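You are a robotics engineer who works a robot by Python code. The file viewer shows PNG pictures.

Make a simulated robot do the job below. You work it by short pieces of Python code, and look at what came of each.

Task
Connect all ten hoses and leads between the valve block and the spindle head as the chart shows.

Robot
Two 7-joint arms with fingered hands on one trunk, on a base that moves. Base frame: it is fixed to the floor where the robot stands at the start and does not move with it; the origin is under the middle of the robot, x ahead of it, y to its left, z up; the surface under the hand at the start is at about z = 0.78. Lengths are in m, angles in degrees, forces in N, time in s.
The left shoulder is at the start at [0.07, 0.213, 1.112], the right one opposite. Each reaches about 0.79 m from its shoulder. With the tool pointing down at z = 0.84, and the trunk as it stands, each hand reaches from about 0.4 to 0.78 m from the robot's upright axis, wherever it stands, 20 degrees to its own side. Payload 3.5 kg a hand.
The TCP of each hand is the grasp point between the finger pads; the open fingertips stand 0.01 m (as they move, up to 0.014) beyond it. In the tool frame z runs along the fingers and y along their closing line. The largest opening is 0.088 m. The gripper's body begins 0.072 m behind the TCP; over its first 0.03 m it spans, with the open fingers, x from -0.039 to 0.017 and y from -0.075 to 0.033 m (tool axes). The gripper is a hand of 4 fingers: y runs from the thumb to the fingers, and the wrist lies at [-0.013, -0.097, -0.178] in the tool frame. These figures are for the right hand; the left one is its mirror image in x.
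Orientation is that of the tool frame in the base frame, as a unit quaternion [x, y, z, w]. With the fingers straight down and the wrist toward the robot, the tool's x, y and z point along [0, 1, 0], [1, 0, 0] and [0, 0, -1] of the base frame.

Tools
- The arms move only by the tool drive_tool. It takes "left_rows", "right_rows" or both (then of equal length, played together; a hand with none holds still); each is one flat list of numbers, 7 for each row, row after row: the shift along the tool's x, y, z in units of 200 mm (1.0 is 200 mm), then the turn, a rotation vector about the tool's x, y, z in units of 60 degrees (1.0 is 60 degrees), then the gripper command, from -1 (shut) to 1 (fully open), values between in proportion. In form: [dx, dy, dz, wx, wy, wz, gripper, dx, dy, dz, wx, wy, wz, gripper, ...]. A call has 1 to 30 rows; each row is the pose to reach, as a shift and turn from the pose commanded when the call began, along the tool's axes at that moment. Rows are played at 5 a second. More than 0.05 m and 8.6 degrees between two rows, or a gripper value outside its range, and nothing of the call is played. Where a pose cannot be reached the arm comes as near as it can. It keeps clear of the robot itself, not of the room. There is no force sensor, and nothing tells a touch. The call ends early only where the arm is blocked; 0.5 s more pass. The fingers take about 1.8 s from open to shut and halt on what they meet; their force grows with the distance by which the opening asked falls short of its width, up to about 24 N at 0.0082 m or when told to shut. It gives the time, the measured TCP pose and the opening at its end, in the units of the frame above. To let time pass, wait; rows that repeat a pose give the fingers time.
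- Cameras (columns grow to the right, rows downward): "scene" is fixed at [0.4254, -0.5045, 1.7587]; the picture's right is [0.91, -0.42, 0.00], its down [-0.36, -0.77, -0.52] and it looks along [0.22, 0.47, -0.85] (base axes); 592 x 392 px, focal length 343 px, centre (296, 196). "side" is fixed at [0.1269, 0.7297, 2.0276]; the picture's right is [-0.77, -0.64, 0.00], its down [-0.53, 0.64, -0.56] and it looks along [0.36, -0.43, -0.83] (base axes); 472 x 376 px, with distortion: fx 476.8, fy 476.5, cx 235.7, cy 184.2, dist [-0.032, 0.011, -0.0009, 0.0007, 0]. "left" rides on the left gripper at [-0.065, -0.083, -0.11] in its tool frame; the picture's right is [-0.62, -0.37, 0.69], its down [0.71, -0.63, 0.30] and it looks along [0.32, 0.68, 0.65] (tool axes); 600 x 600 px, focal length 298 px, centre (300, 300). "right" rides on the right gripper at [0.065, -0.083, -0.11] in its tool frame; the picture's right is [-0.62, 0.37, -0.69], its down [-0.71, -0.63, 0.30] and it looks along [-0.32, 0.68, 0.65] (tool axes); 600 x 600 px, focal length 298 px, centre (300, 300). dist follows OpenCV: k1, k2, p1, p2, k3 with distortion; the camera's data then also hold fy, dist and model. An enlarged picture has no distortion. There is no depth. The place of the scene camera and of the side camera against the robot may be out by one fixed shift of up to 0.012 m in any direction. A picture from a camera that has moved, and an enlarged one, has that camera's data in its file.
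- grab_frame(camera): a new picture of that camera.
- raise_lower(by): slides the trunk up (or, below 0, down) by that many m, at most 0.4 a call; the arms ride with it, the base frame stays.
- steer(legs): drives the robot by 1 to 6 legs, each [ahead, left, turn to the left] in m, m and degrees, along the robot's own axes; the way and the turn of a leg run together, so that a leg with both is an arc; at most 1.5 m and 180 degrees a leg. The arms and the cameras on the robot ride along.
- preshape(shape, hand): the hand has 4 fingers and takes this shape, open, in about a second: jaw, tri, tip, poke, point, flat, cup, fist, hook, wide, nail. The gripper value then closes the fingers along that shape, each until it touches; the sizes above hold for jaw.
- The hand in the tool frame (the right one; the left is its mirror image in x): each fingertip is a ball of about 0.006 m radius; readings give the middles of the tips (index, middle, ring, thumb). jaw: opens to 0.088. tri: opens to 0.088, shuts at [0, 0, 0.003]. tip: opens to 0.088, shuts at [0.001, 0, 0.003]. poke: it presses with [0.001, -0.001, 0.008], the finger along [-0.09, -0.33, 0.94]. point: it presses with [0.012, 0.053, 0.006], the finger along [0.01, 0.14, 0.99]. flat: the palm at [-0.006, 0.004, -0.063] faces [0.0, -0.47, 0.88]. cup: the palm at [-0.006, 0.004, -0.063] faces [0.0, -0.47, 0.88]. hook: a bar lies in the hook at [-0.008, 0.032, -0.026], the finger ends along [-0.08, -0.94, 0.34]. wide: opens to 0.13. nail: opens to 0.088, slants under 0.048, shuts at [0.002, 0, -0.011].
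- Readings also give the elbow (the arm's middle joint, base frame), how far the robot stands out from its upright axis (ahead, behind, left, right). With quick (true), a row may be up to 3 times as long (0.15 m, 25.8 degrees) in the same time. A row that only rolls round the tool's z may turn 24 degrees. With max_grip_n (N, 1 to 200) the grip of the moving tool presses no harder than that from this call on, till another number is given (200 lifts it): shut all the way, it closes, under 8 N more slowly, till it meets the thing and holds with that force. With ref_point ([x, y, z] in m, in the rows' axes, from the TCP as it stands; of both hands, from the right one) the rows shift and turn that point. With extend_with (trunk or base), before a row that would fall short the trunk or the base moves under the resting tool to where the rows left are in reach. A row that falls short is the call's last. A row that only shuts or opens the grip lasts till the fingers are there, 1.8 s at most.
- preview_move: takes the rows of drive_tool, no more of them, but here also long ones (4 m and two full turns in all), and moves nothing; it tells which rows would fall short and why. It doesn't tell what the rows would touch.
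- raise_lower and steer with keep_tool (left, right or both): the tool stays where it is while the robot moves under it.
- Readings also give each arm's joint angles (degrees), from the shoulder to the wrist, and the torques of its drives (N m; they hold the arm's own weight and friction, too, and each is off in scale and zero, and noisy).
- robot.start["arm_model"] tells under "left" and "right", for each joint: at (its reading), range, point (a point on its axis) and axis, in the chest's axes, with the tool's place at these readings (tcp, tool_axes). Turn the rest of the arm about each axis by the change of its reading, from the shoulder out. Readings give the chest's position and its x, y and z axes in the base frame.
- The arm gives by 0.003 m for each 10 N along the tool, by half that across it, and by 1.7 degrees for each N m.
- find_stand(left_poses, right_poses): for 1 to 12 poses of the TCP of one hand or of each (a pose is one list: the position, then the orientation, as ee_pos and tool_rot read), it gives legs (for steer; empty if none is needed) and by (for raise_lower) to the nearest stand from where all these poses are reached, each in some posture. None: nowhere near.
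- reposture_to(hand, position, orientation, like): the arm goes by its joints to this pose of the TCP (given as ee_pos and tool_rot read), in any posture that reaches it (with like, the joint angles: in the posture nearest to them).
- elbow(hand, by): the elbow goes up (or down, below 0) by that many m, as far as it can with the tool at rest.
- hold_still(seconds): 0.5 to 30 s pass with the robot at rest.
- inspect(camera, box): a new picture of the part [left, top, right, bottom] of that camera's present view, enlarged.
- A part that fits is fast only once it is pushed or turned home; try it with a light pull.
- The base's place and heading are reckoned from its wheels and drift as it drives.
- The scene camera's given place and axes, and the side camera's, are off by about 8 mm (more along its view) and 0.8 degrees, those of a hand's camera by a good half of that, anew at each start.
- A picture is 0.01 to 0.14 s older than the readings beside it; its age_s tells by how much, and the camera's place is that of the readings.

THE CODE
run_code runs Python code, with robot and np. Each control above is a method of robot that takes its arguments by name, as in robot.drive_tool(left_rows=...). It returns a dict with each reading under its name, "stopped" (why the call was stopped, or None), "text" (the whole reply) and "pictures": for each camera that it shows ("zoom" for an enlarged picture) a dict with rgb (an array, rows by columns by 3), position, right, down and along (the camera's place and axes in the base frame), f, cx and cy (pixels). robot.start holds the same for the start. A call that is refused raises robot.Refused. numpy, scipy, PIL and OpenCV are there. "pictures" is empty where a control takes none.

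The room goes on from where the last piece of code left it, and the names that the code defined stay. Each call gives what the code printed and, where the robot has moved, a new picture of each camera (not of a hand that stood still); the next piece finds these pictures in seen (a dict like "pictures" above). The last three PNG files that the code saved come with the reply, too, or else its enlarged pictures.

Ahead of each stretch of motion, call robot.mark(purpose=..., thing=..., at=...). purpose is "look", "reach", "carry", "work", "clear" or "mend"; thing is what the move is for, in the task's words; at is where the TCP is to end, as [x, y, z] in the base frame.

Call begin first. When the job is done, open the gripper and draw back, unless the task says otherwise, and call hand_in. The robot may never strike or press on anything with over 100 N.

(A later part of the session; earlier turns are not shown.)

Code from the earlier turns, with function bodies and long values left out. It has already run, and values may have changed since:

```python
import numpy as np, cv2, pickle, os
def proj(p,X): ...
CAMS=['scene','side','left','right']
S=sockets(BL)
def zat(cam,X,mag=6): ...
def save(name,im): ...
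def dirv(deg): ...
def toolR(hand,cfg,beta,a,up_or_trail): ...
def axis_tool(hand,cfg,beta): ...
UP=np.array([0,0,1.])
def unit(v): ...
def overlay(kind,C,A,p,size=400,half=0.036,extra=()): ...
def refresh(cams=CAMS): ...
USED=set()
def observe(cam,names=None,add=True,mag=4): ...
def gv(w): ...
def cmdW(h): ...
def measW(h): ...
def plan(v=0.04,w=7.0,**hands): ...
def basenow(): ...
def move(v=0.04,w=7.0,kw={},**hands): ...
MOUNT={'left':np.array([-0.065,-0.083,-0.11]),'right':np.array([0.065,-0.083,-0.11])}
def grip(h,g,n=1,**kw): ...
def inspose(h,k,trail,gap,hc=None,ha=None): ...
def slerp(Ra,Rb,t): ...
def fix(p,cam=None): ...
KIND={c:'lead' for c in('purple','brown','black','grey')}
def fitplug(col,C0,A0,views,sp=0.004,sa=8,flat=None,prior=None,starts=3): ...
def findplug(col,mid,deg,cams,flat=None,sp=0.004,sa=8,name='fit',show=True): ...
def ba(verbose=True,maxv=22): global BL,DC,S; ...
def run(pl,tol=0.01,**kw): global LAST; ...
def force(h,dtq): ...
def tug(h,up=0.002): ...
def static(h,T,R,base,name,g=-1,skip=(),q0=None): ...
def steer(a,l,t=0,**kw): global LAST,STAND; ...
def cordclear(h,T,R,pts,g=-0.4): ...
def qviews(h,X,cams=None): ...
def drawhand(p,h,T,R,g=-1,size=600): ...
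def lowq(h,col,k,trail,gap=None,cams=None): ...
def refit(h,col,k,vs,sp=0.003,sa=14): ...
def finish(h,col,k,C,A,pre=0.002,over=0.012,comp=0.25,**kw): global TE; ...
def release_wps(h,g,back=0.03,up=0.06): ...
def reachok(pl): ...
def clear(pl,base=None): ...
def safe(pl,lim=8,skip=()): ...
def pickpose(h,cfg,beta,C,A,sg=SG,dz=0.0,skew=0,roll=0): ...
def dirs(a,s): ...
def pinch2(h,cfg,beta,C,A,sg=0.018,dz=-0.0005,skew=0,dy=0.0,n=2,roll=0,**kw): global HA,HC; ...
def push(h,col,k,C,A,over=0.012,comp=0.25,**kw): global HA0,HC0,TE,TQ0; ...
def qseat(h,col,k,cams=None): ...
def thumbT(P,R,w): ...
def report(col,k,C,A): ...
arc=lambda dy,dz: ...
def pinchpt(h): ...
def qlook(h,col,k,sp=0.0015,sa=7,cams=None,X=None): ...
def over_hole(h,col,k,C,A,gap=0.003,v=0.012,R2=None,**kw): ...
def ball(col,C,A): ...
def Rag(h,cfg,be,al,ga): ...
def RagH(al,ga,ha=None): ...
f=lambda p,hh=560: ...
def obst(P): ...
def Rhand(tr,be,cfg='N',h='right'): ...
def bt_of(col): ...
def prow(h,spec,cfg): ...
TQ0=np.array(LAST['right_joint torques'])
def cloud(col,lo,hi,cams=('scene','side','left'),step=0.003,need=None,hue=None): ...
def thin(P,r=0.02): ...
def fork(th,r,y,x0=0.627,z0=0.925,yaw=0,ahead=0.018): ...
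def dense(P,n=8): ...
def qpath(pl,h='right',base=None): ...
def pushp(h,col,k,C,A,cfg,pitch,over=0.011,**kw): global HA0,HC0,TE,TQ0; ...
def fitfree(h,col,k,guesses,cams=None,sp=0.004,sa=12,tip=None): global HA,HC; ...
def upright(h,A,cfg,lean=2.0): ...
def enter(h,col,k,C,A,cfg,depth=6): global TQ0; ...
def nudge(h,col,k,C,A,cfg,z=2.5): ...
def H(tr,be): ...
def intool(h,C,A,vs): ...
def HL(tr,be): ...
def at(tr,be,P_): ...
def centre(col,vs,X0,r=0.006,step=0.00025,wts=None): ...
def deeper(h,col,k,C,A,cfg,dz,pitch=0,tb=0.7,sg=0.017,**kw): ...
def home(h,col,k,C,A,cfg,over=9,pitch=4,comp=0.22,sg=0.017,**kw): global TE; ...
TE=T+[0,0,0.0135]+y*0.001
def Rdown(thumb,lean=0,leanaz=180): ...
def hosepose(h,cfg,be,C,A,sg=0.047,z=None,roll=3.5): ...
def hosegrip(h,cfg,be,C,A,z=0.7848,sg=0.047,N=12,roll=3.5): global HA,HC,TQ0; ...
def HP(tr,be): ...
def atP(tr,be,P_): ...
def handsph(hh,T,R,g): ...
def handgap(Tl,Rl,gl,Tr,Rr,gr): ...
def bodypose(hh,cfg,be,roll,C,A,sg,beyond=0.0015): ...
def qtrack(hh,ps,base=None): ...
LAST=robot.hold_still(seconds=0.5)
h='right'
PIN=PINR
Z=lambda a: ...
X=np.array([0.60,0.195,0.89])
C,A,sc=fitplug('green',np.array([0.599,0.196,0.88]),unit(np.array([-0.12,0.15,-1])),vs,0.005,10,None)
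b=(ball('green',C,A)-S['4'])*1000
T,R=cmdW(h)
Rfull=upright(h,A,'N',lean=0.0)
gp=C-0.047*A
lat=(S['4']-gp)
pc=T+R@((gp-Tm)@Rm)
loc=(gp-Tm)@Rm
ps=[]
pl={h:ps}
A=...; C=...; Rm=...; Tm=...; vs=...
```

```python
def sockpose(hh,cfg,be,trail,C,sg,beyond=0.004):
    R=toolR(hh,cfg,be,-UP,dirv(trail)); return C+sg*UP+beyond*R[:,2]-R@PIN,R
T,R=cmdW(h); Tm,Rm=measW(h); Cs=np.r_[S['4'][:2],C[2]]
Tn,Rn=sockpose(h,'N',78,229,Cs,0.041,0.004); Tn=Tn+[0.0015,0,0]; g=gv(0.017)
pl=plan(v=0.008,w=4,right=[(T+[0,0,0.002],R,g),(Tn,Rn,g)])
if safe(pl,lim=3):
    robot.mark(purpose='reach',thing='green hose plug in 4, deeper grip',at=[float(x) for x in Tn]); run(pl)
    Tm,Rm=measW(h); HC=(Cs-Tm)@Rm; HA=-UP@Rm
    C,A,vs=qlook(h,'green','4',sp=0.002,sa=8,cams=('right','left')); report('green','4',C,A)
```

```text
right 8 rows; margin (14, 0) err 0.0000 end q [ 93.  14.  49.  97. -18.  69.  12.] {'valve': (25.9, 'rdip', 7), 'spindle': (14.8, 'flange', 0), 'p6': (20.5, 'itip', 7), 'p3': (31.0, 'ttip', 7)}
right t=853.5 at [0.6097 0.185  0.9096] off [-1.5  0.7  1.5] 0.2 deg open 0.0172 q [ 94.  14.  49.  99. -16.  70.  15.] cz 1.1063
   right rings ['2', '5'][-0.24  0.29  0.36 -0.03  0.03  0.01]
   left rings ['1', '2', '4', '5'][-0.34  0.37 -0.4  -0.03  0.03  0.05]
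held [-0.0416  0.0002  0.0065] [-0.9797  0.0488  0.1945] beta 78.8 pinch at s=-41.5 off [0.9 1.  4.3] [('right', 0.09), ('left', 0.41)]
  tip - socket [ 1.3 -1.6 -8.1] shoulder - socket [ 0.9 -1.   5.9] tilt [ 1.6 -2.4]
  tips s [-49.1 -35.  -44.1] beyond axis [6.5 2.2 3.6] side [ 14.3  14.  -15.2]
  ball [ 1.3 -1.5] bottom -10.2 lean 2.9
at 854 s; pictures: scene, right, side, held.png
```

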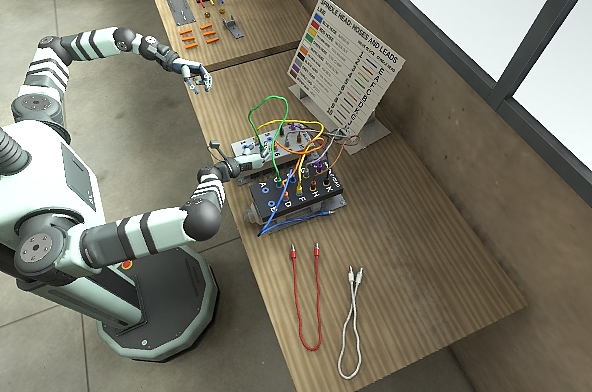

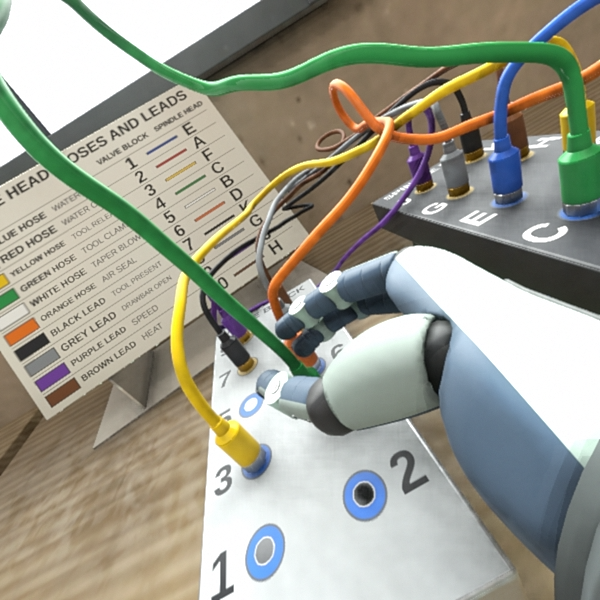

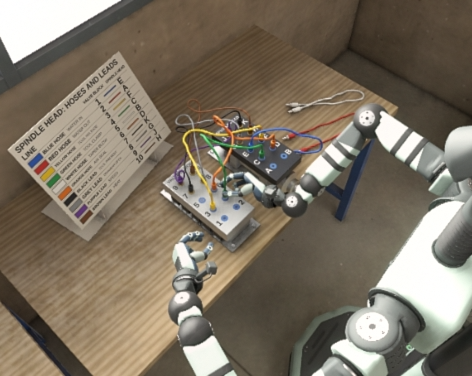

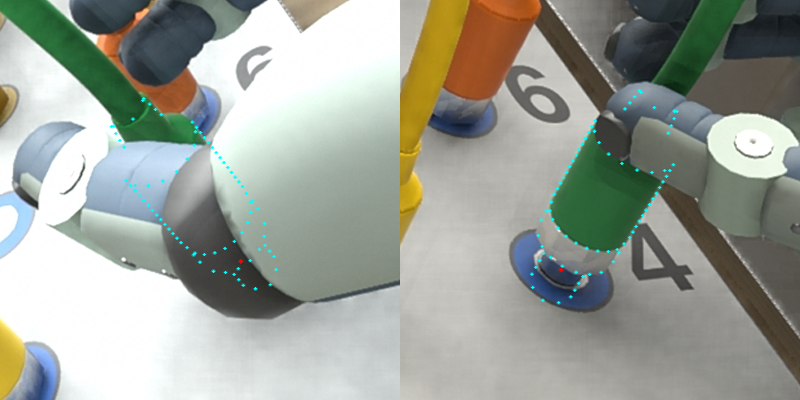

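```python
grip(h,-1,2,max_grip_n=16); print(np.round(np.array(LAST[h+'_fingertips'])[[0,1,3]]*1000,1).tolist())
TQ0=np.array(LAST[h+'_joint torques']); Cs=S['4']+[0,0,0.0062]
home(h,'green','4',Cs,-UP,'N',over=11,pitch=3,comp=0.05,sg=0.035)
C,A,vs=qseat(h,'green','4',cams=('left','side','right'))
```

```text
right t=855.3 at [0.6098 0.185  0.9093] off [-1.4  0.7  1.2] 0.3 deg open 0.0002 q [ 94.  14.  49.  99. -17.  70.  15.] cz 1.1062
[[9.1, 1.7, 3.3], [-5.9, 5.6, 4.1], [-0.2, -9.1, 2.9]]
right t=857.4 at [0.6101 0.1846 0.8984] off [-0.7 -0.1  6.8] 1.0 deg open 0.0002 q [ 92.  14.  51.  97. -13.  69.  14.] cz 1.1068
force [3.3 1.1 7.9]
   left rings ['1', '2', '4', '5'][ 0.06  0.12 -0.88  0.02  0.14 -0.05]
   right rings ['2', '5'][-0.95  0.08  0.09  0.01 -0.04  0.05]
seat green 4 gap 0.5 xy [0.2 0.3] top leans [0.2 2. ] [('left', 0.36), ('side', 0.17), ('right', 0.15)]
at 857 s; pictures: scene, right, side, seat.png
```

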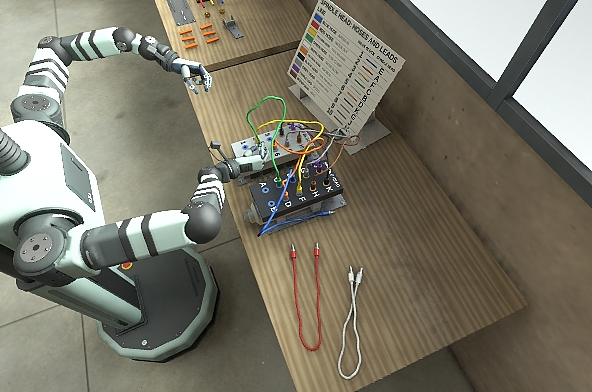

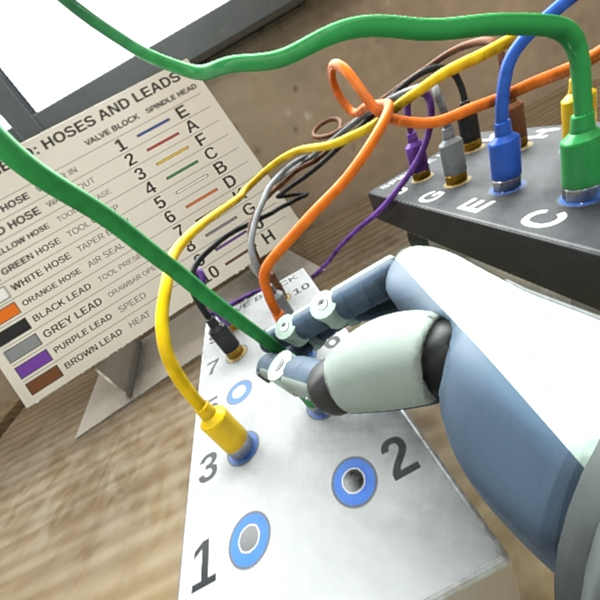

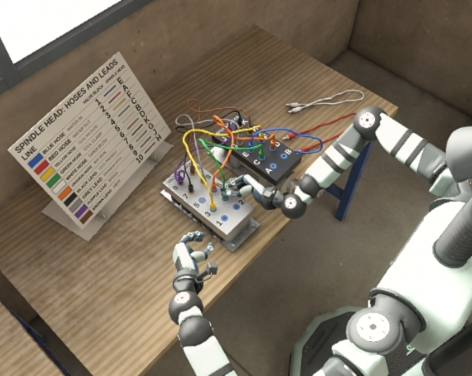

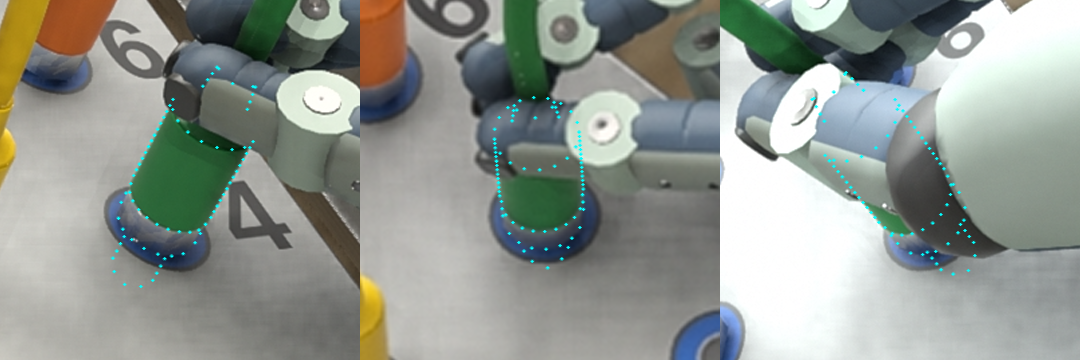

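```python
robot.mark(purpose='work',thing='light pull on green hose plug in 4',at=[float(x) for x in TE])
tug(h,-0.002); C,A,vs=qseat(h,'green','4',cams=('left','side')); USED.add('4')
ims=[]
for col,k in (('yellow','3'),('green','C'),('blue','E')):
    C_,A_,vs=qseat(h,col,k,cams=('right','left')); ims.append(np.hstack([overlay(KIND[col],C_,A_,p,300,0.032) for p,w in vs]))
save('seat3',np.vstack(ims))
```

```text
right t=859.1 at [0.6082 0.184  0.9049] off [-3.  -0.3  1.3] 0.2 deg open 0.0002 q [ 92.  16.  54.  99. -10.  69.  14.] cz 1.1073
force on hand [-1.3 -0.7 -7.1]
   left rings ['1', '2', '4', '5'][-0.83 -0.12  0.09  0.02 -0.04  0.06]
seat green 4 gap 1.2 xy [0.2 0.1] top leans [0.7 0.1] [('left', 0.4), ('side', 0.22)]
   right rings ['1', '5'][-0.26  0.13  1.85 -0.04 -0.03 -0.01]
   left rings ['1', '2', '5'][-0.61 -0.1   0.15  0.02 -0.07  0.07]
seat yellow 3 gap 1.2 xy [ 0.3 -0.1] top leans [1.  0.3] [('right', 0.32), ('left', 0.25)]
   right rings []
   left rings ['A', 'B'][-0.47 -0.03  0.13  0.   -0.07  0.06]
seat green C gap 0.1 xy [0.3 0.1] top leans [ 1.  -0.3] [('right', 0.13), ('left', 0.53)]
   right rings []
   left rings []
seat blue E gap 0.3 xy [-0.6 -1.3] top leans [ 0.7 -3.9] [('right', 0.52), ('left', 0.44)]
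at 860 s; pictures: scene, right, side, seat.png, seat3.png
```

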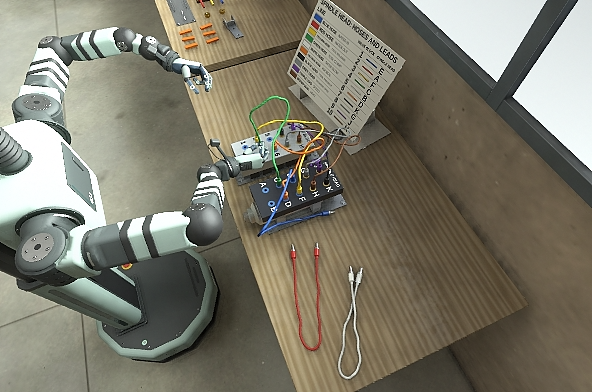

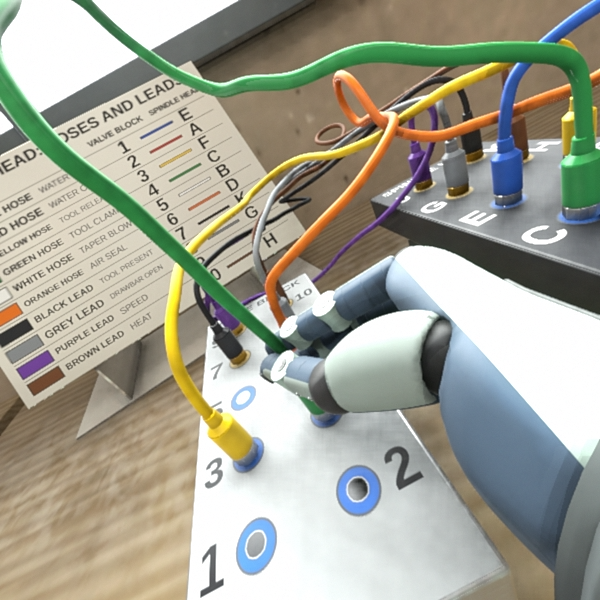

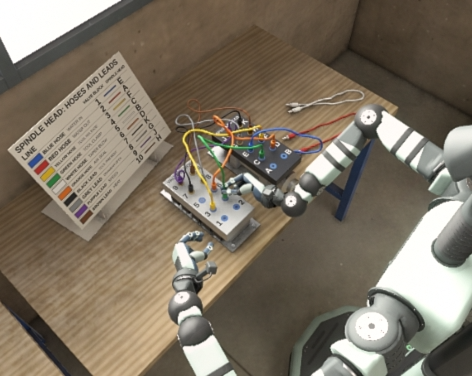

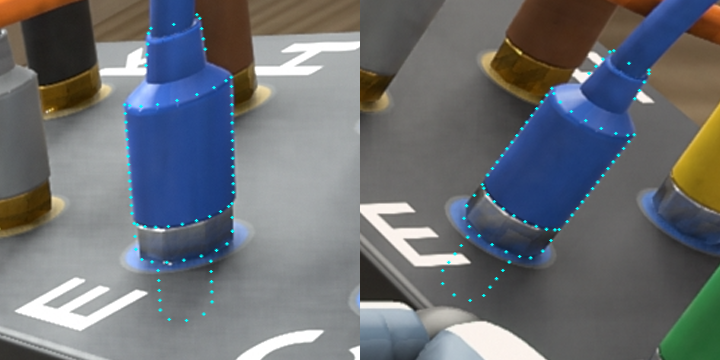

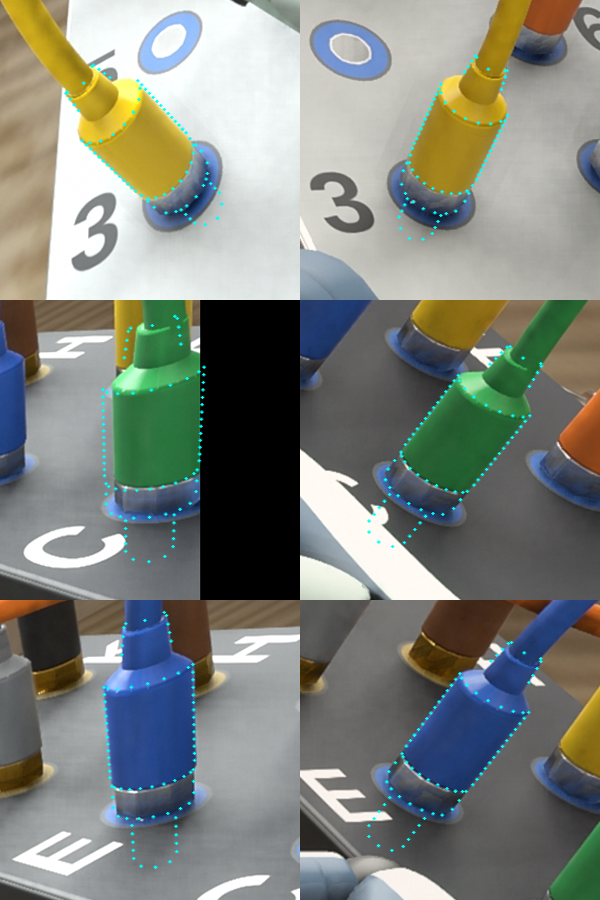

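```python
T,R=cmdW(h); g=gv(0.018)
run({h:[(T-[0,0,z],R,-1) for z in (0.004,0.008,0.011,0.011)]},tol=0.02); print(np.round(force(h,np.array(LAST[h+'_joint torques'])-TQ0),1))
C,A,vs=qseat(h,'green','4',cams=('left','side'))
refresh(CAMS)
Cb,Ab=findplug('blue',[0.715,-0.075,0.79],[0.96,-0.25,-0.1],('scene',),sp=0.008,sa=10)
Pg=cloud('green',[0.54,-0.0,0.92],[0.75,0.28,1.15],cams=('scene','side','left'),step=0.003); print(np.round(thin(Pg,0.03),3))
```

```text
right t=861.3 at [0.6106 0.184  0.9017] off [-0.6 -0.3  9.1] 1.0 deg open 0.0002 q [ 92.  15.  52.  98. -13.  69.  14.] cz 1.1077
[ 0.6 -0.7  8.6]
   left rings ['1', '2', '5'][-0.38  0.18 -0.71 -0.03 -0.04 -0.05]
seat green 4 gap 0.5 xy [ 0.4 -0. ] top leans [ 1.5 -0.4] [('left', 0.37), ('side', 0.21)]
fit shoulder [ 0.7314 -0.0719  0.7778] dir -5.3 slope -17.6 [('scene', 0.44)]
[[0.596 0.199 0.998]
 [0.602 0.024 0.93 ]
 [0.606 0.202 1.041]
 [0.602 0.039 0.967]
 [0.605 0.192 0.954]
 [0.609 0.074 0.986]
 [0.608 0.187 0.924]
 [0.621 0.098 0.999]
 [0.629 0.197 1.057]
 [0.643 0.119 1.006]
 [0.637 0.153 0.926]
 [0.653 0.193 1.072]
 [0.662 0.134 1.013]
 [0.686 0.183 1.068]
 [0.688 0.152 1.026]
 [0.699 0.167 1.044]
 [0.699 0.177 1.061]]
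at 861 s; pictures: scene, right, side, seat.png, fit.png
```

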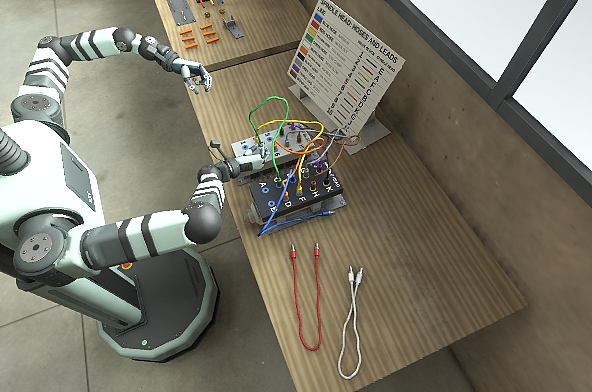

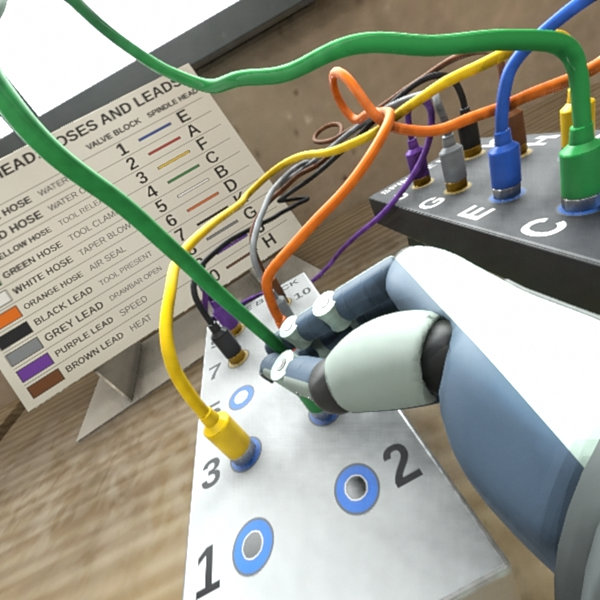

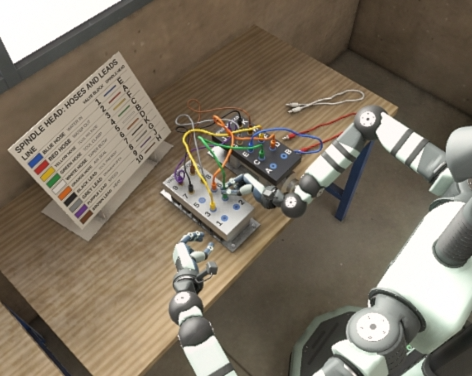

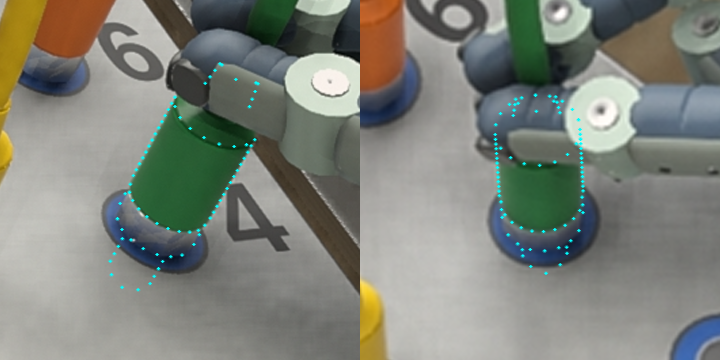

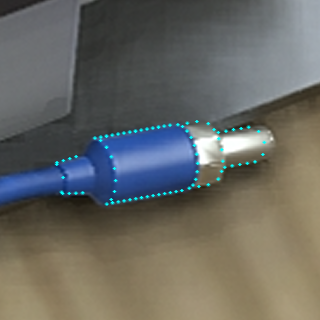

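```python
T,R=cmdW(h); g=gv(0.018); T0=T+[0,0,0.009]; Rv=Rdown(250,12,250)
Pb=dense(np.array([[0.646,0.021,0.935],[0.635,0.014,0.966],[0.612,-0.015,0.976],[0.56,-0.045,0.96],[0.50,-0.075,0.92],[0.485,-0.075,0.87]]))
wps=[(T0,R,-1,0.006),(T0-0.001*R[:,2],R,g,0.02),(T0-0.03*R[:,2]+[-0.005,0,0.004],R,g,0.02),([0.555,0.125,0.99],slerp(R,Rv,0.12),g),([0.54,0.02,1.04],slerp(R,Rv,0.55),g),([0.55,-0.08,1.02],Rv,g)]
pl=plan(right=wps); print([cordclear(h,a,b,np.vstack([Pg,Pb]),c) for a,b,c in pl[h]])
if safe(pl):
    robot.mark(purpose='clear',thing='green hose plug in 4',at=[0.55,-0.08,1.02])
    if run(pl):
        robot.mark(purpose='reach',thing='blue hose, second plug',at=[0.69,-0.07,0.80])
        steer(0.125,-0.07)
        for c in ('right','left'): observe(c)
        ba(); print(basenow())
        Cb,Ab=findplug('blue',[0.715,-0.075,0.79],[0.96,-0.2,-0.2],('right','scene'),sp=0.006,sa=12)
```

```text
[{}, {}, {}, {}, {}, {}, {}, {}, {}, {}, {}, {}, {}, {}, {}, {}, {}, {}, {}, {}, {}, {}, {}, {}]
right 24 rows; margin (20, 8) err 0.0000 end q [138.  44.  25.  85.  -0. -51. -82.] {'valve': (15.0, 'rdip', 0), 'spindle': (28.9, 'heel', 5), 'p6': (20.0, 'itip', 3), 'p3': (30.8, 'ttip', 3), 'p4': (-3.3, 'ttip', 0)}
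right t=868.2 at [ 0.5473 -0.0804  1.0198] off [-2.7 -0.4 -0.2] 0.2 deg open 0.0167 q [142.  34.   6.  86. -29. -48. -66.] cz 1.108
None [0.1243, 0.0674, 0.5]
right 1(-1.5,-0.2) 2(-1.4,-0.2) A(-1.0,-0.3) B(-0.9,-0.3)
left 1(-0.4,0.3) 2(-0.3,0.3) 5(-0.3,0.6) A(0.2,-0.2)
ba: rms 0.17 valve shift [ 0.  0. -0.] z 0.8601056125316185 odo [ 1.84  3.36 -0.58] left [0.6 1.9 2.1]| right [ 1.6 -2.1  3.6] last [ 0.42  0.25  0.16 -0.07  0.04  0.05]
[0.12339999999999998, 0.0727, 0.5, 1.1082]
fit shoulder [ 0.7278 -0.0764  0.7882] dir -4.1 slope -18.6 [('right', 0.46), ('scene', 0.26)]
at 870 s; pictures: scene, right, left, side, fit.png
```

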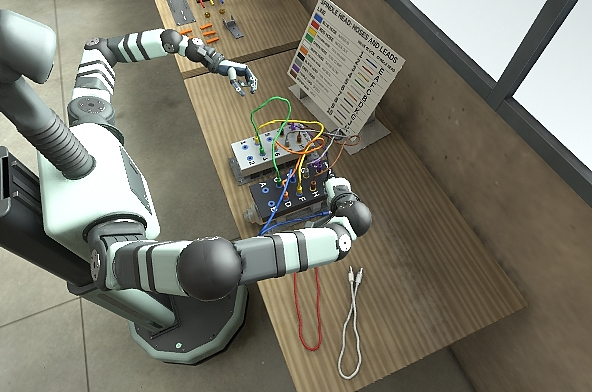

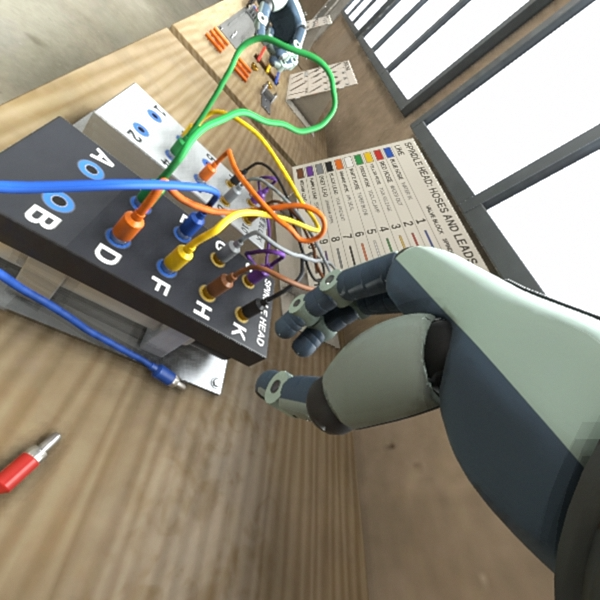

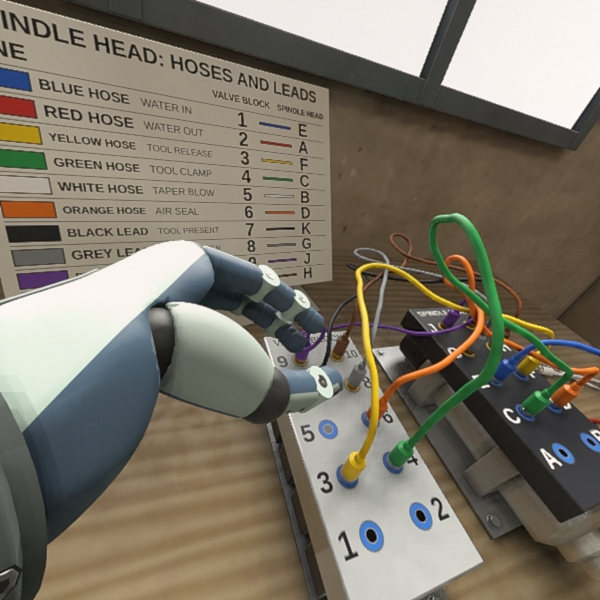

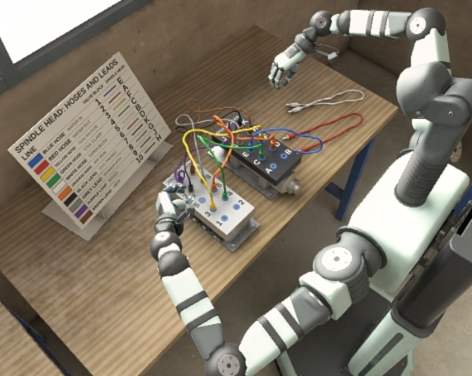

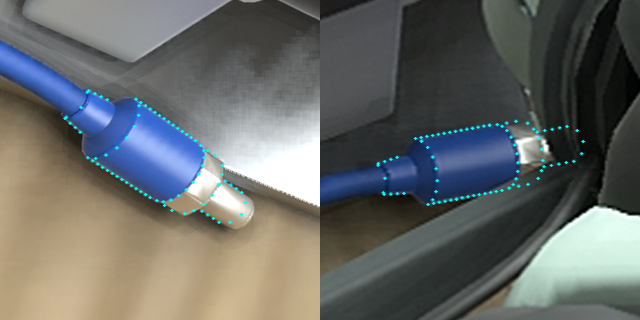

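```python
q=np.array(LAST[h+'_joint angles']); print(Cb-0.046*Ab)
for be in (78,86):
  for roll in (-20,-30,-42):
    T,R=bodypose('right','N',be,roll,Cb,Ab,0.046,0.005); static('right',T,R,basenow(),'%d %d'%(be,roll),q0=q,g=gv(0.017))
    tips=T+np.array([[0.007,0.0145,0.004],[-0.007,0.0145,0.003],[0,-0.0145,0.002]])@R.T; print('     ',np.round(tips,4).tolist(),np.round(T+R@MOUNT[h],3))
```

```text
[ 0.6843 -0.0733  0.8028]
78 -20                 [ 93  30  30  60 -34 -50 -76] e 0.000 m 50 {'spindle': (-12, 'mpip')}
      [[0.6796, -0.0567, 0.8028], [0.6934, -0.0591, 0.802], [0.6815, -0.0854, 0.7944]] [ 0.613 -0.178  0.885]
78 -30                 [ 85  34  40  57 -38 -52 -75] e 0.000 m 46 {'spindle': (-6, 'mpip')}
      [[0.6805, -0.0567, 0.8055], [0.6941, -0.0597, 0.8044], [0.6809, -0.0836, 0.7925]] [ 0.607 -0.186  0.866]
78 -42                 [ 73  37  56  51 -43 -56 -74] e 0.000 m 41 {'table': (20, 'tmcp'), 'spindle': (2, 'mpip')}
      [[0.6815, -0.0573, 0.8086], [0.695, -0.0609, 0.8071], [0.6805, -0.0812, 0.7906]] [ 0.598 -0.191  0.842]
86 -20                 [ 86  28  41  47 -30 -65 -72] e 0.000 m 45 {'spindle': (-12, 'mpip')}
      [[0.6789, -0.057, 0.8038], [0.6926, -0.0587, 0.8012], [0.6809, -0.0853, 0.7945]] [ 0.629 -0.183  0.891]
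86 -30                 [ 77  31  53  44 -32 -67 -72] e 0.000 m 42 {'spindle': (-6, 'mpip')}
      [[0.6798, -0.0571, 0.8065], [0.6934, -0.0591, 0.8037], [0.6804, -0.0836, 0.7926]] [ 0.622 -0.193  0.871]
86 -42                 [ 66  33  70  40 -32 -72 -75] e 0.000 m 38 {'table': (19, 'tmcp'), 'spindle': (2, 'mpip')}
      [[0.6807, -0.0579, 0.8096], [0.6942, -0.0602, 0.8065], [0.68, -0.0811, 0.7907]] [ 0.613 -0.199  0.846]
at 870 s; pictures: none, as the robot has not moved
```

```python
Tg,Rg=bodypose('right','N',80,-41,Cb,Ab,0.045,0.005); g=gv(0.016); T,R=cmdW(h)
wps=[(Tg-0.09*Rg[:,2]+[0,0,0.01],Rg,g),(Tg-0.026*Rg[:,2],Rg,g,0.025)]
pl=plan(right=wps)
if safe(pl): run(pl)
refresh(CAMS)
Cb,Ab=findplug('blue',Cb-0.016*Ab,Ab,('right','scene'),sp=0.003,sa=6)
Tm,Rm=measW(h); print('off',Tm-cmdW(h)[0],np.round(np.array(LAST[h+'_fingertips'])[[0,1,3]]*1000,1).tolist()); print('grip point in tool',np.round((Cb-0.045*Ab-Tm)@Rm*1000,1),Ab@Rm)
p=fix(zat('right',Cb-0.045*Ab,3)); im=p['rgb'].copy()
for s in (0.04,0.05,0.06,0.07):
    u=proj(p,(Cb-s*Ab)[None])[0]; cv2.circle(im,tuple(int(v) for v in u),3,(255,0,0),-1)
save('t',im)
```

```text
right 9 rows; margin (32, 0) err 0.0000 end q [ 74.  39.  59.  51. -37. -62. -75.] {'table': (26.2, 'ttip', 8), 'spindle': (8.3, 'itip', 8)}
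right t=872.3 at [ 0.6875 -0.088   0.8203] off [ 1.6  0.9 -0.4] 0.3 deg open 0.0163 q [ 74.  37.  54.  47. -48. -61. -66.] cz 1.1082
fit shoulder [ 0.7281 -0.0798  0.7872] dir -9.6 slope -20.3 [('right', 0.12), ('scene', 0.07)]
off [ 0.0016  0.0009 -0.0004] [[7.2, 14.0, 3.1], [-7.4, 13.8, 3.5], [-0.4, -15.8, 2.7]]
grip point in tool [ 0.3  0.2 23.2] [-0.9866 -0.0919  0.1345]
at 872 s; pictures: scene, right, side, fit.png, t.png
```

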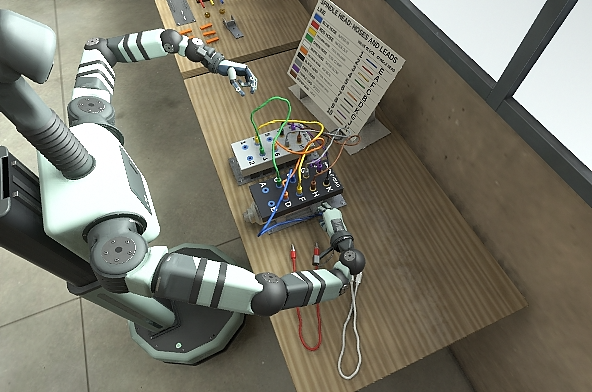

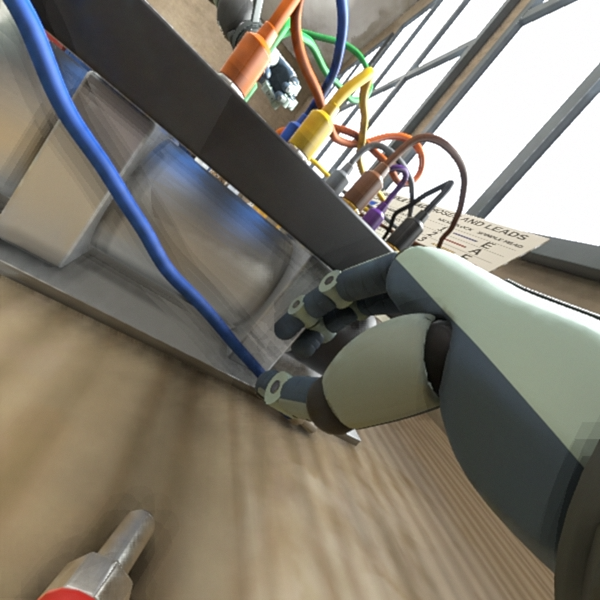

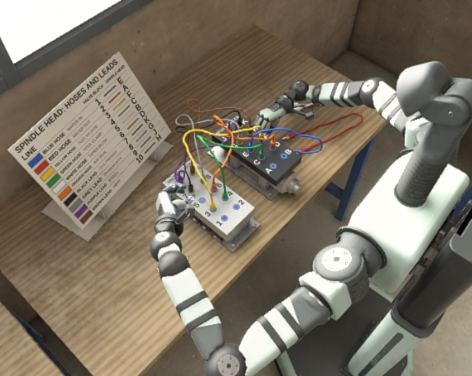

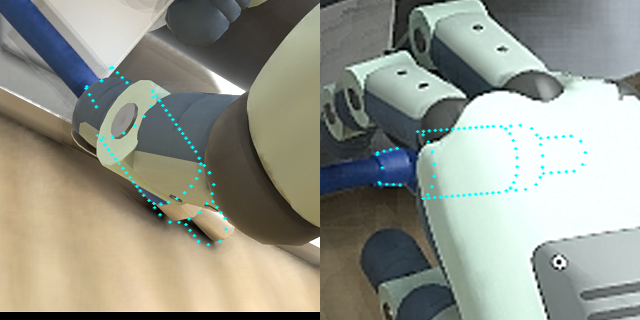

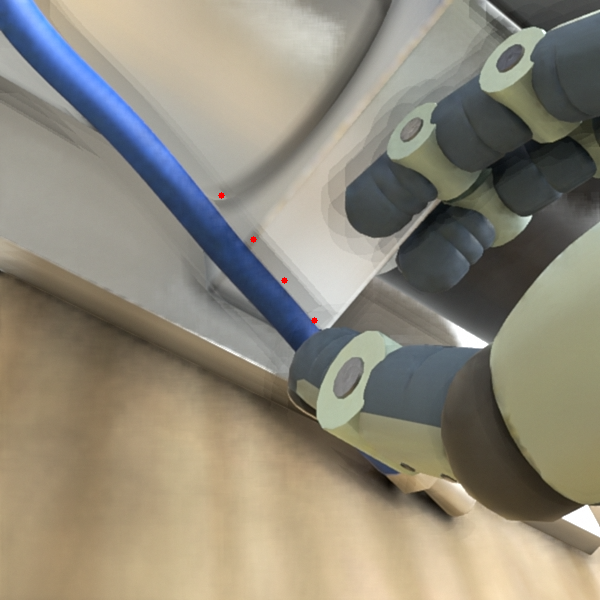

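```python
Pc=cloud('blue',[0.62,-0.09,0.785],[0.70,-0.05,0.83],cams=('right','scene'),step=0.0008,hue=(110,12,130,50))
cl=[]
for x in np.arange(0.63,0.695,0.007):
    m=np.abs(Pc[:,0]-x)<0.0012
    if m.any(): cl.append(Pc[m].mean(0)); print(np.round(Pc[m].mean(0),4),m.sum(),np.round((Pc[m].mean(0)-Tm)@Rm*1000,1))
```

```text
[ 0.6296 -0.0724  0.8182] 252 [58.2 -4.8 13.5]
[ 0.6368 -0.0725  0.8163] 247 [50.9 -4.2 14.6]
[ 0.644  -0.0726  0.8142] 250 [43.5 -3.7 16. ]
[ 0.6512 -0.0727  0.8119] 237 [36.1 -3.3 17.4]
[ 0.6576 -0.0724  0.8094] 231 [29.5 -3.  19.3]
[ 0.6648 -0.072   0.8065] 225 [22.1 -2.6 21.5]
[ 0.672  -0.0717  0.8039] 212 [14.7 -2.1 23.5]
[ 0.6792 -0.0714  0.8015] 211 [ 7.4 -1.5 25.3]
[ 0.6856 -0.0717  0.7995] 210 [ 0.7 -1.4 26.5]
[ 0.6927 -0.0707  0.7964] 153 [-6.5 -0.7 29.2]
at 872 s; pictures: 2804_zoom.png, 2805_zoom.png
```

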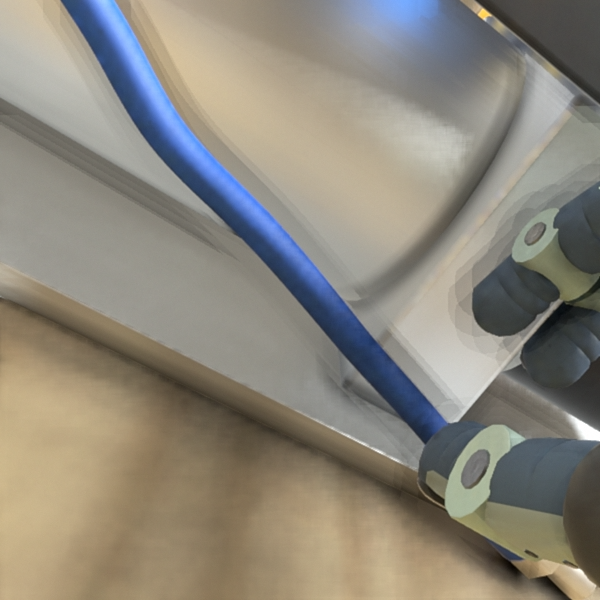

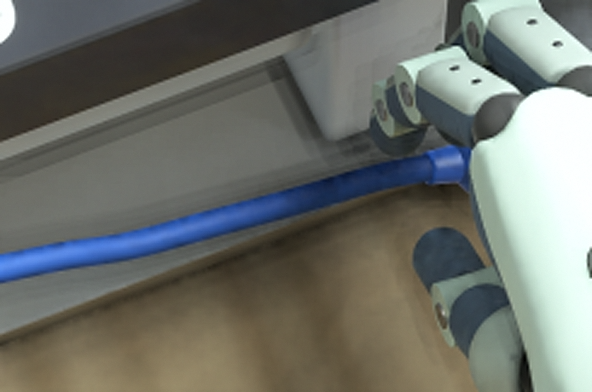

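```python
T,R=cmdW(h); tq=np.array(LAST[h+'_joint torques']); Tn=T+R@np.array([0.0015,0.0003,0.0275])
ok=move(v=0.01,right=[(Tn,R)]); print(np.round(force(h,np.array(LAST[h+'_joint torques'])-tq),1))
if ok:
    grip(h,-1,2,max_grip_n=12); print(np.round(np.array(LAST[h+'_fingertips'])[[0,1,3]]*1000,1).tolist())
    HA=axis_tool(h,'N',78); HC=np.array([0,-0.003,0.002])+0.045*HA
    T,R=cmdW(h); robot.mark(purpose='carry',thing='blue hose plug to socket 1',at=[0.567,0.235,0.93])
    move(v=0.02,right=[(T+[0,-0.012,0.012],R),(T+[-0.01,-0.05,0.045],R)])
    C,A,vs=qlook(h,'blue',None,sp=0.003,sa=10,cams=('right','scene')); intool(h,C,A,vs)
```

```text
right t=873.6 at [ 0.6843 -0.0732  0.8013] off [ 0.6 -2.6  1. ] 0.2 deg open 0.0156 q [ 72.  35.  54.  47. -49. -59. -67.] cz 1.1073
[ 0.9 -3.8  1.2]
right t=874.9 at [ 0.6851 -0.069   0.8008] off [1.3 1.6 0.5] 0.1 deg open 0.0 q [ 72.  35.  54.  47. -48. -58. -67.] cz 1.108
[[8.0, 5.3, 4.4], [-6.3, 6.8, 4.3], [0.7, -7.1, 3.8]]
right t=876.7 at [ 0.6745 -0.1215  0.8459] off [ 0.8 -0.9  0.6] 0.1 deg open 0.0 q [ 80.  43.  50.  54. -51. -62. -64.] cz 1.108
   right rings []
held [-0.0385 -0.0042  0.0152] [-0.9623 -0.048   0.2677] beta 74.5 pinch at s=-40.5 off [-0.1  0.2 -0.2] [('right', 0.1), ('scene', 0.03)]
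  tips s [-47.7 -32.  -40.1] beyond axis [ 0.3 -4.1 -0.9] side [ 4.2  8.6 -6.1]
  in tool: slid 1.6 s [-47.2 -31.5 -39.6] beyond [ 0.2 -3.8 -1.8] beta 75 side tilt -3 tips [[8.1, 2.5, 3.8], [-8.4, 6.0, 3.8], [1.0, -8.2, 4.7]]
at 878 s; pictures: scene, right, side, held.png
```

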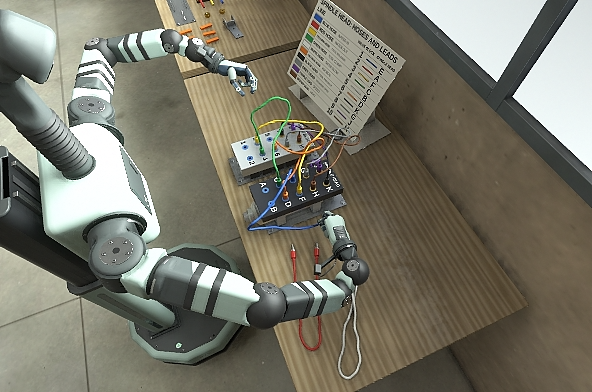

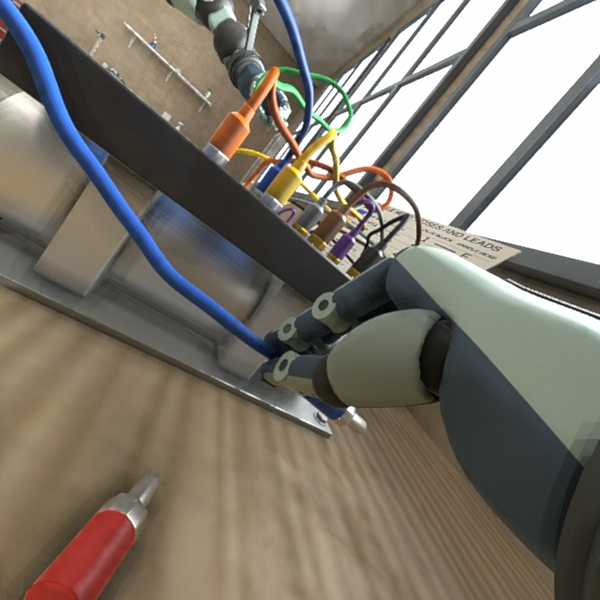

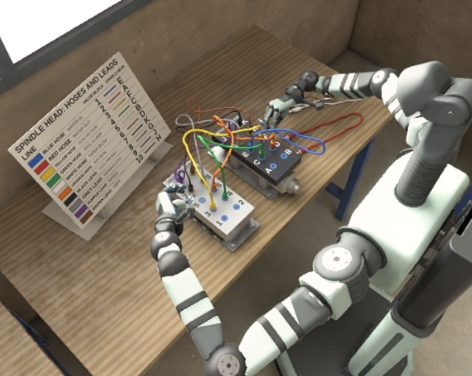

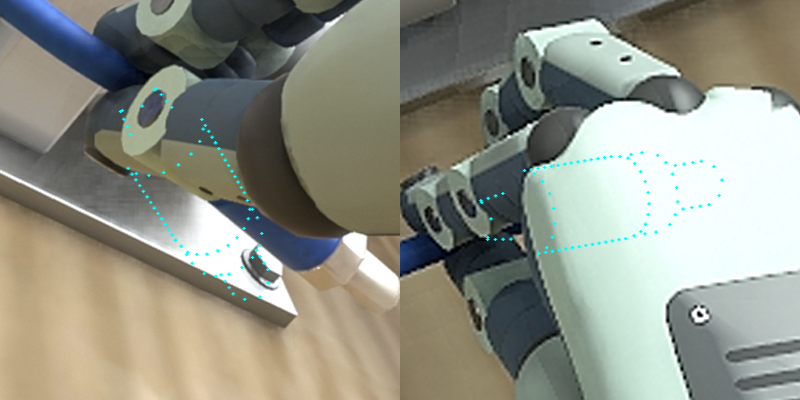

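```python
Tm,Rm=measW(h); vs=qviews(h,Tm+Rm@np.array([-0.045,0,-0.004]),('right',))
best=[]
for be in (88,100):
    ha=axis_tool(h,'N',be); hc=np.array([0,-0.002,-0.002])+0.046*ha
    def prior(C,A,G=Tm+Rm@np.array([0.0,-0.002,0.0])):
        e=G-C; s=(e*A).sum(1); perp=e-s[:,None]*A; return 0.01*((perp@Rm[:,1])/0.001)**2+0.001*((perp@Rm[:,2])/0.001)**2
    C,A,sc=fitplug('blue',Tm+Rm@hc,Rm@ha,vs,0.004,10,prior=prior); best.append((sc[0],C,A)); print(sc,(C-Tm)@Rm,A@Rm); intool(h,C,A,vs)
sc,C,A=max(best,key=lambda t:t[0]); HC=(C-Tm)@Rm; HA=A@Rm
save('fit',overlay(KIND['blue'],C,A,vs[0][0],500))
```

```text
right rings []
[0.17] [-0.0469 -0.0016 -0.0024] [-0.9964  0.0124 -0.0839]
  in tool: slid 1.1 s [-54.5 -38.1 -47.7] beyond [2.3 3.9 3.1] beta 95 side tilt 1 tips [[8.1, 2.5, 3.8], [-8.4, 6.0, 3.8], [1.0, -8.2, 4.7]]
[0.16] [-0.0459 -0.0023 -0.0034] [-0.997  -0.0021 -0.077 ]
  in tool: slid 0.8 s [-53.6 -37.1 -46.5] beyond [3.9 5.5 4.7] beta 95 side tilt -0 tips [[8.1, 2.5, 3.8], [-8.4, 6.0, 3.8], [1.0, -8.2, 4.7]]
at 878 s; pictures: fit.png
```

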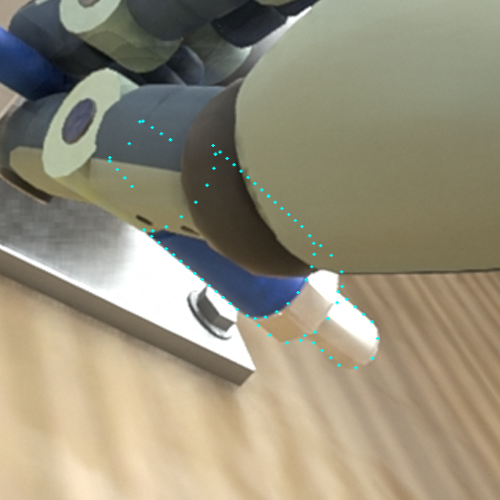

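```python
for B in ([0.02,0.20],[0.02,0.30],[0.06,0.36]):
  for tr in (215,230,245):
    static(h,*inspose(h,'1',tr,-0.002),B+[0,1.106],'%s %d'%(B,tr),q0=np.array([70,25,60,95,-50,50,-30.]))
```

```text
[0.02, 0.2] 215        [ 18  -1 118  94 -65  16 -92] e 0.000 m 19 {'valve': (4, 'edge')}
[0.02, 0.2] 230        [ 36  18  97  99 -63  30 -67] e 0.000 m 21 {'valve': (0, 'edge')}
[0.02, 0.2] 245        [ 60  28  71 100 -56  31 -37] e 0.000 m 28 {'valve': (0, 'edge'), 'p4': (19, 'rpip')}
[0.02, 0.3] 215        [ 18  19 119 108 -64  23 -84] e 0.000 m 20 {'valve': (4, 'edge')}
[0.02, 0.3] 230        [ 41  38  91 109 -62  30 -55] e 0.000 m 22 {'valve': (0, 'edge')}
[0.02, 0.3] 245        [ 64  45  65 106 -55  22 -29] e 0.000 m 29 {'valve': (0, 'edge'), 'p4': (19, 'rpip')}
[0.06, 0.36] 215       [ 10  31 121 120 -64  22 -82] e 0.000 m 20 {'valve': (4, 'edge')}
[0.06, 0.36] 230       [ 35  51  91 119 -63  24 -54] e 0.000 m 21 {'valve': (0, 'edge')}
[0.06, 0.36] 245       [ 62  57  63 114 -58  14 -31] e 0.000 m 26 {'valve': (0, 'edge'), 'p4': (19, 'rpip')}
at 878 s; pictures: none, as the robot has not moved
```

```python
T,R=cmdW(h); Ti,Ri=inspose(h,'1',245,0.04); Rm1=Rdown(205,10,250)
wps=[([0.65,-0.155,0.93],slerp(R,Rm1,0.7)),([0.62,-0.14,1.02],slerp(Rm1,Ri,0.42)),([0.62,-0.07,1.07],Ri)]
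pl=plan(v=0.04,w=7.5,right=wps); mm,ee,qs=qtrack(h,pl[h]); print(mm,ee,np.round(qs[::4]))
if safe(pl) and run(pl):
    print(np.round(np.array(LAST[h+'_fingertips'])[[0,1,3]]*1000,1).tolist())
```

```text
6.447473948834329 4.3906358613973645e-16 [[ 83.  44.  46.  58. -49. -58. -65.]
 [130.  49.  10.  98. -23. -25. -67.]
 [153.  57.   5. 114.  -9. -14. -47.]
 [163.  71.   5. 123.  -1.  -4. -26.]
 [140.  78.  23. 132. -17.  14. -14.]]
right 20 rows; margin (8, 18) err 0.0000 end q [110.  73.  42. 136. -37.  27. -16.] {}
right t=882.4 at [ 0.6201 -0.0697  1.0716] off [0.1 0.3 1.6] 0.3 deg open 0.0 q [126.  65.  21. 136. -47.  28. -14.] cz 1.1072
[[9.7, 3.9, 4.3], [-7.6, 6.3, 4.2], [1.0, -5.2, 4.1]]
at 883 s; pictures: scene, right, side
```

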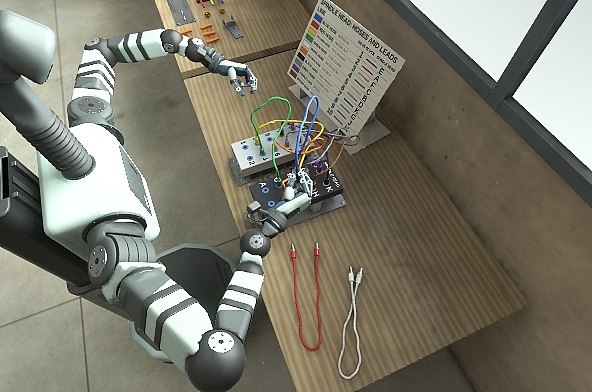

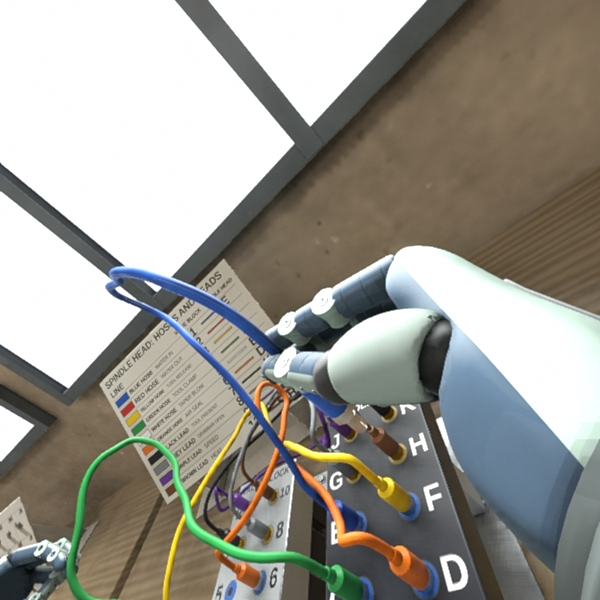

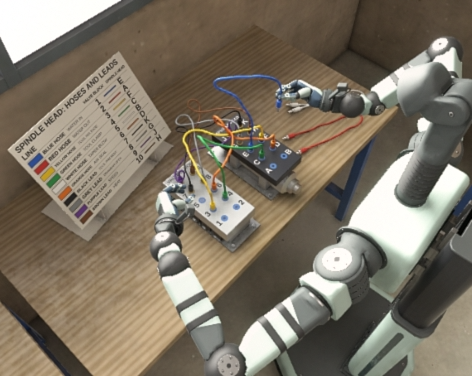

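```python
steer(-0.10,0.15)
for c in ('right','left'): observe(c)
ba(); print(basenow(),cmdW(h)[0],cmdW('left')[0])
C,A,vs=qlook(h,'blue',None,sp=0.003,sa=10,cams=('right','left','side')); intool(h,C,A,vs)
```

```text
None [0.0262, 0.2223, 0.6]
right 1(-0.3,1.9) 2(-0.4,1.8)
left 1(1.0,3.2) 2(1.1,3.4) 5(0.8,3.3) A(1.1,4.2) B(1.2,4.5)
ba: rms 0.17 valve shift [-0.  0. -0.] z 0.8600951065073482 odo [ 3.08  1.83 -0.52] left [0.6 1.9 2.1]| right [ 1.6 -2.1  3.6] last [ 0.3  -0.01 -0.29 -0.01  0.12  0.02]
[0.0213, 0.2218, 0.6, 1.1075] [0.5198 0.0794 1.0704] [0.5274 0.4569 1.019 ]
   right rings ['2'][-0.01 -0.    0.    0.   -0.    0.  ]
held [-0.0472 -0.0012 -0.0013] [-0.9978 -0.0098 -0.0657] beta 93.8 pinch at s=-48.5 off [-0.2  0.7  2.3] [('right', 0.32), ('side', 0.35)]
  tips s [-57.6 -40.3 -48.8] beyond axis [1.5 2.5 1.9] side [ 4.8  7.3 -4.2]
  in tool: slid 2.5 s [-57.8 -40.5 -49. ] beyond [0.1 1.1 0.6] beta 94 side tilt -1 tips [[9.7, 3.9, 4.3], [-7.6, 6.3, 4.2], [1.0, -5.2, 4.1]]
at 886 s; pictures: scene, right, left, side, held.png
```

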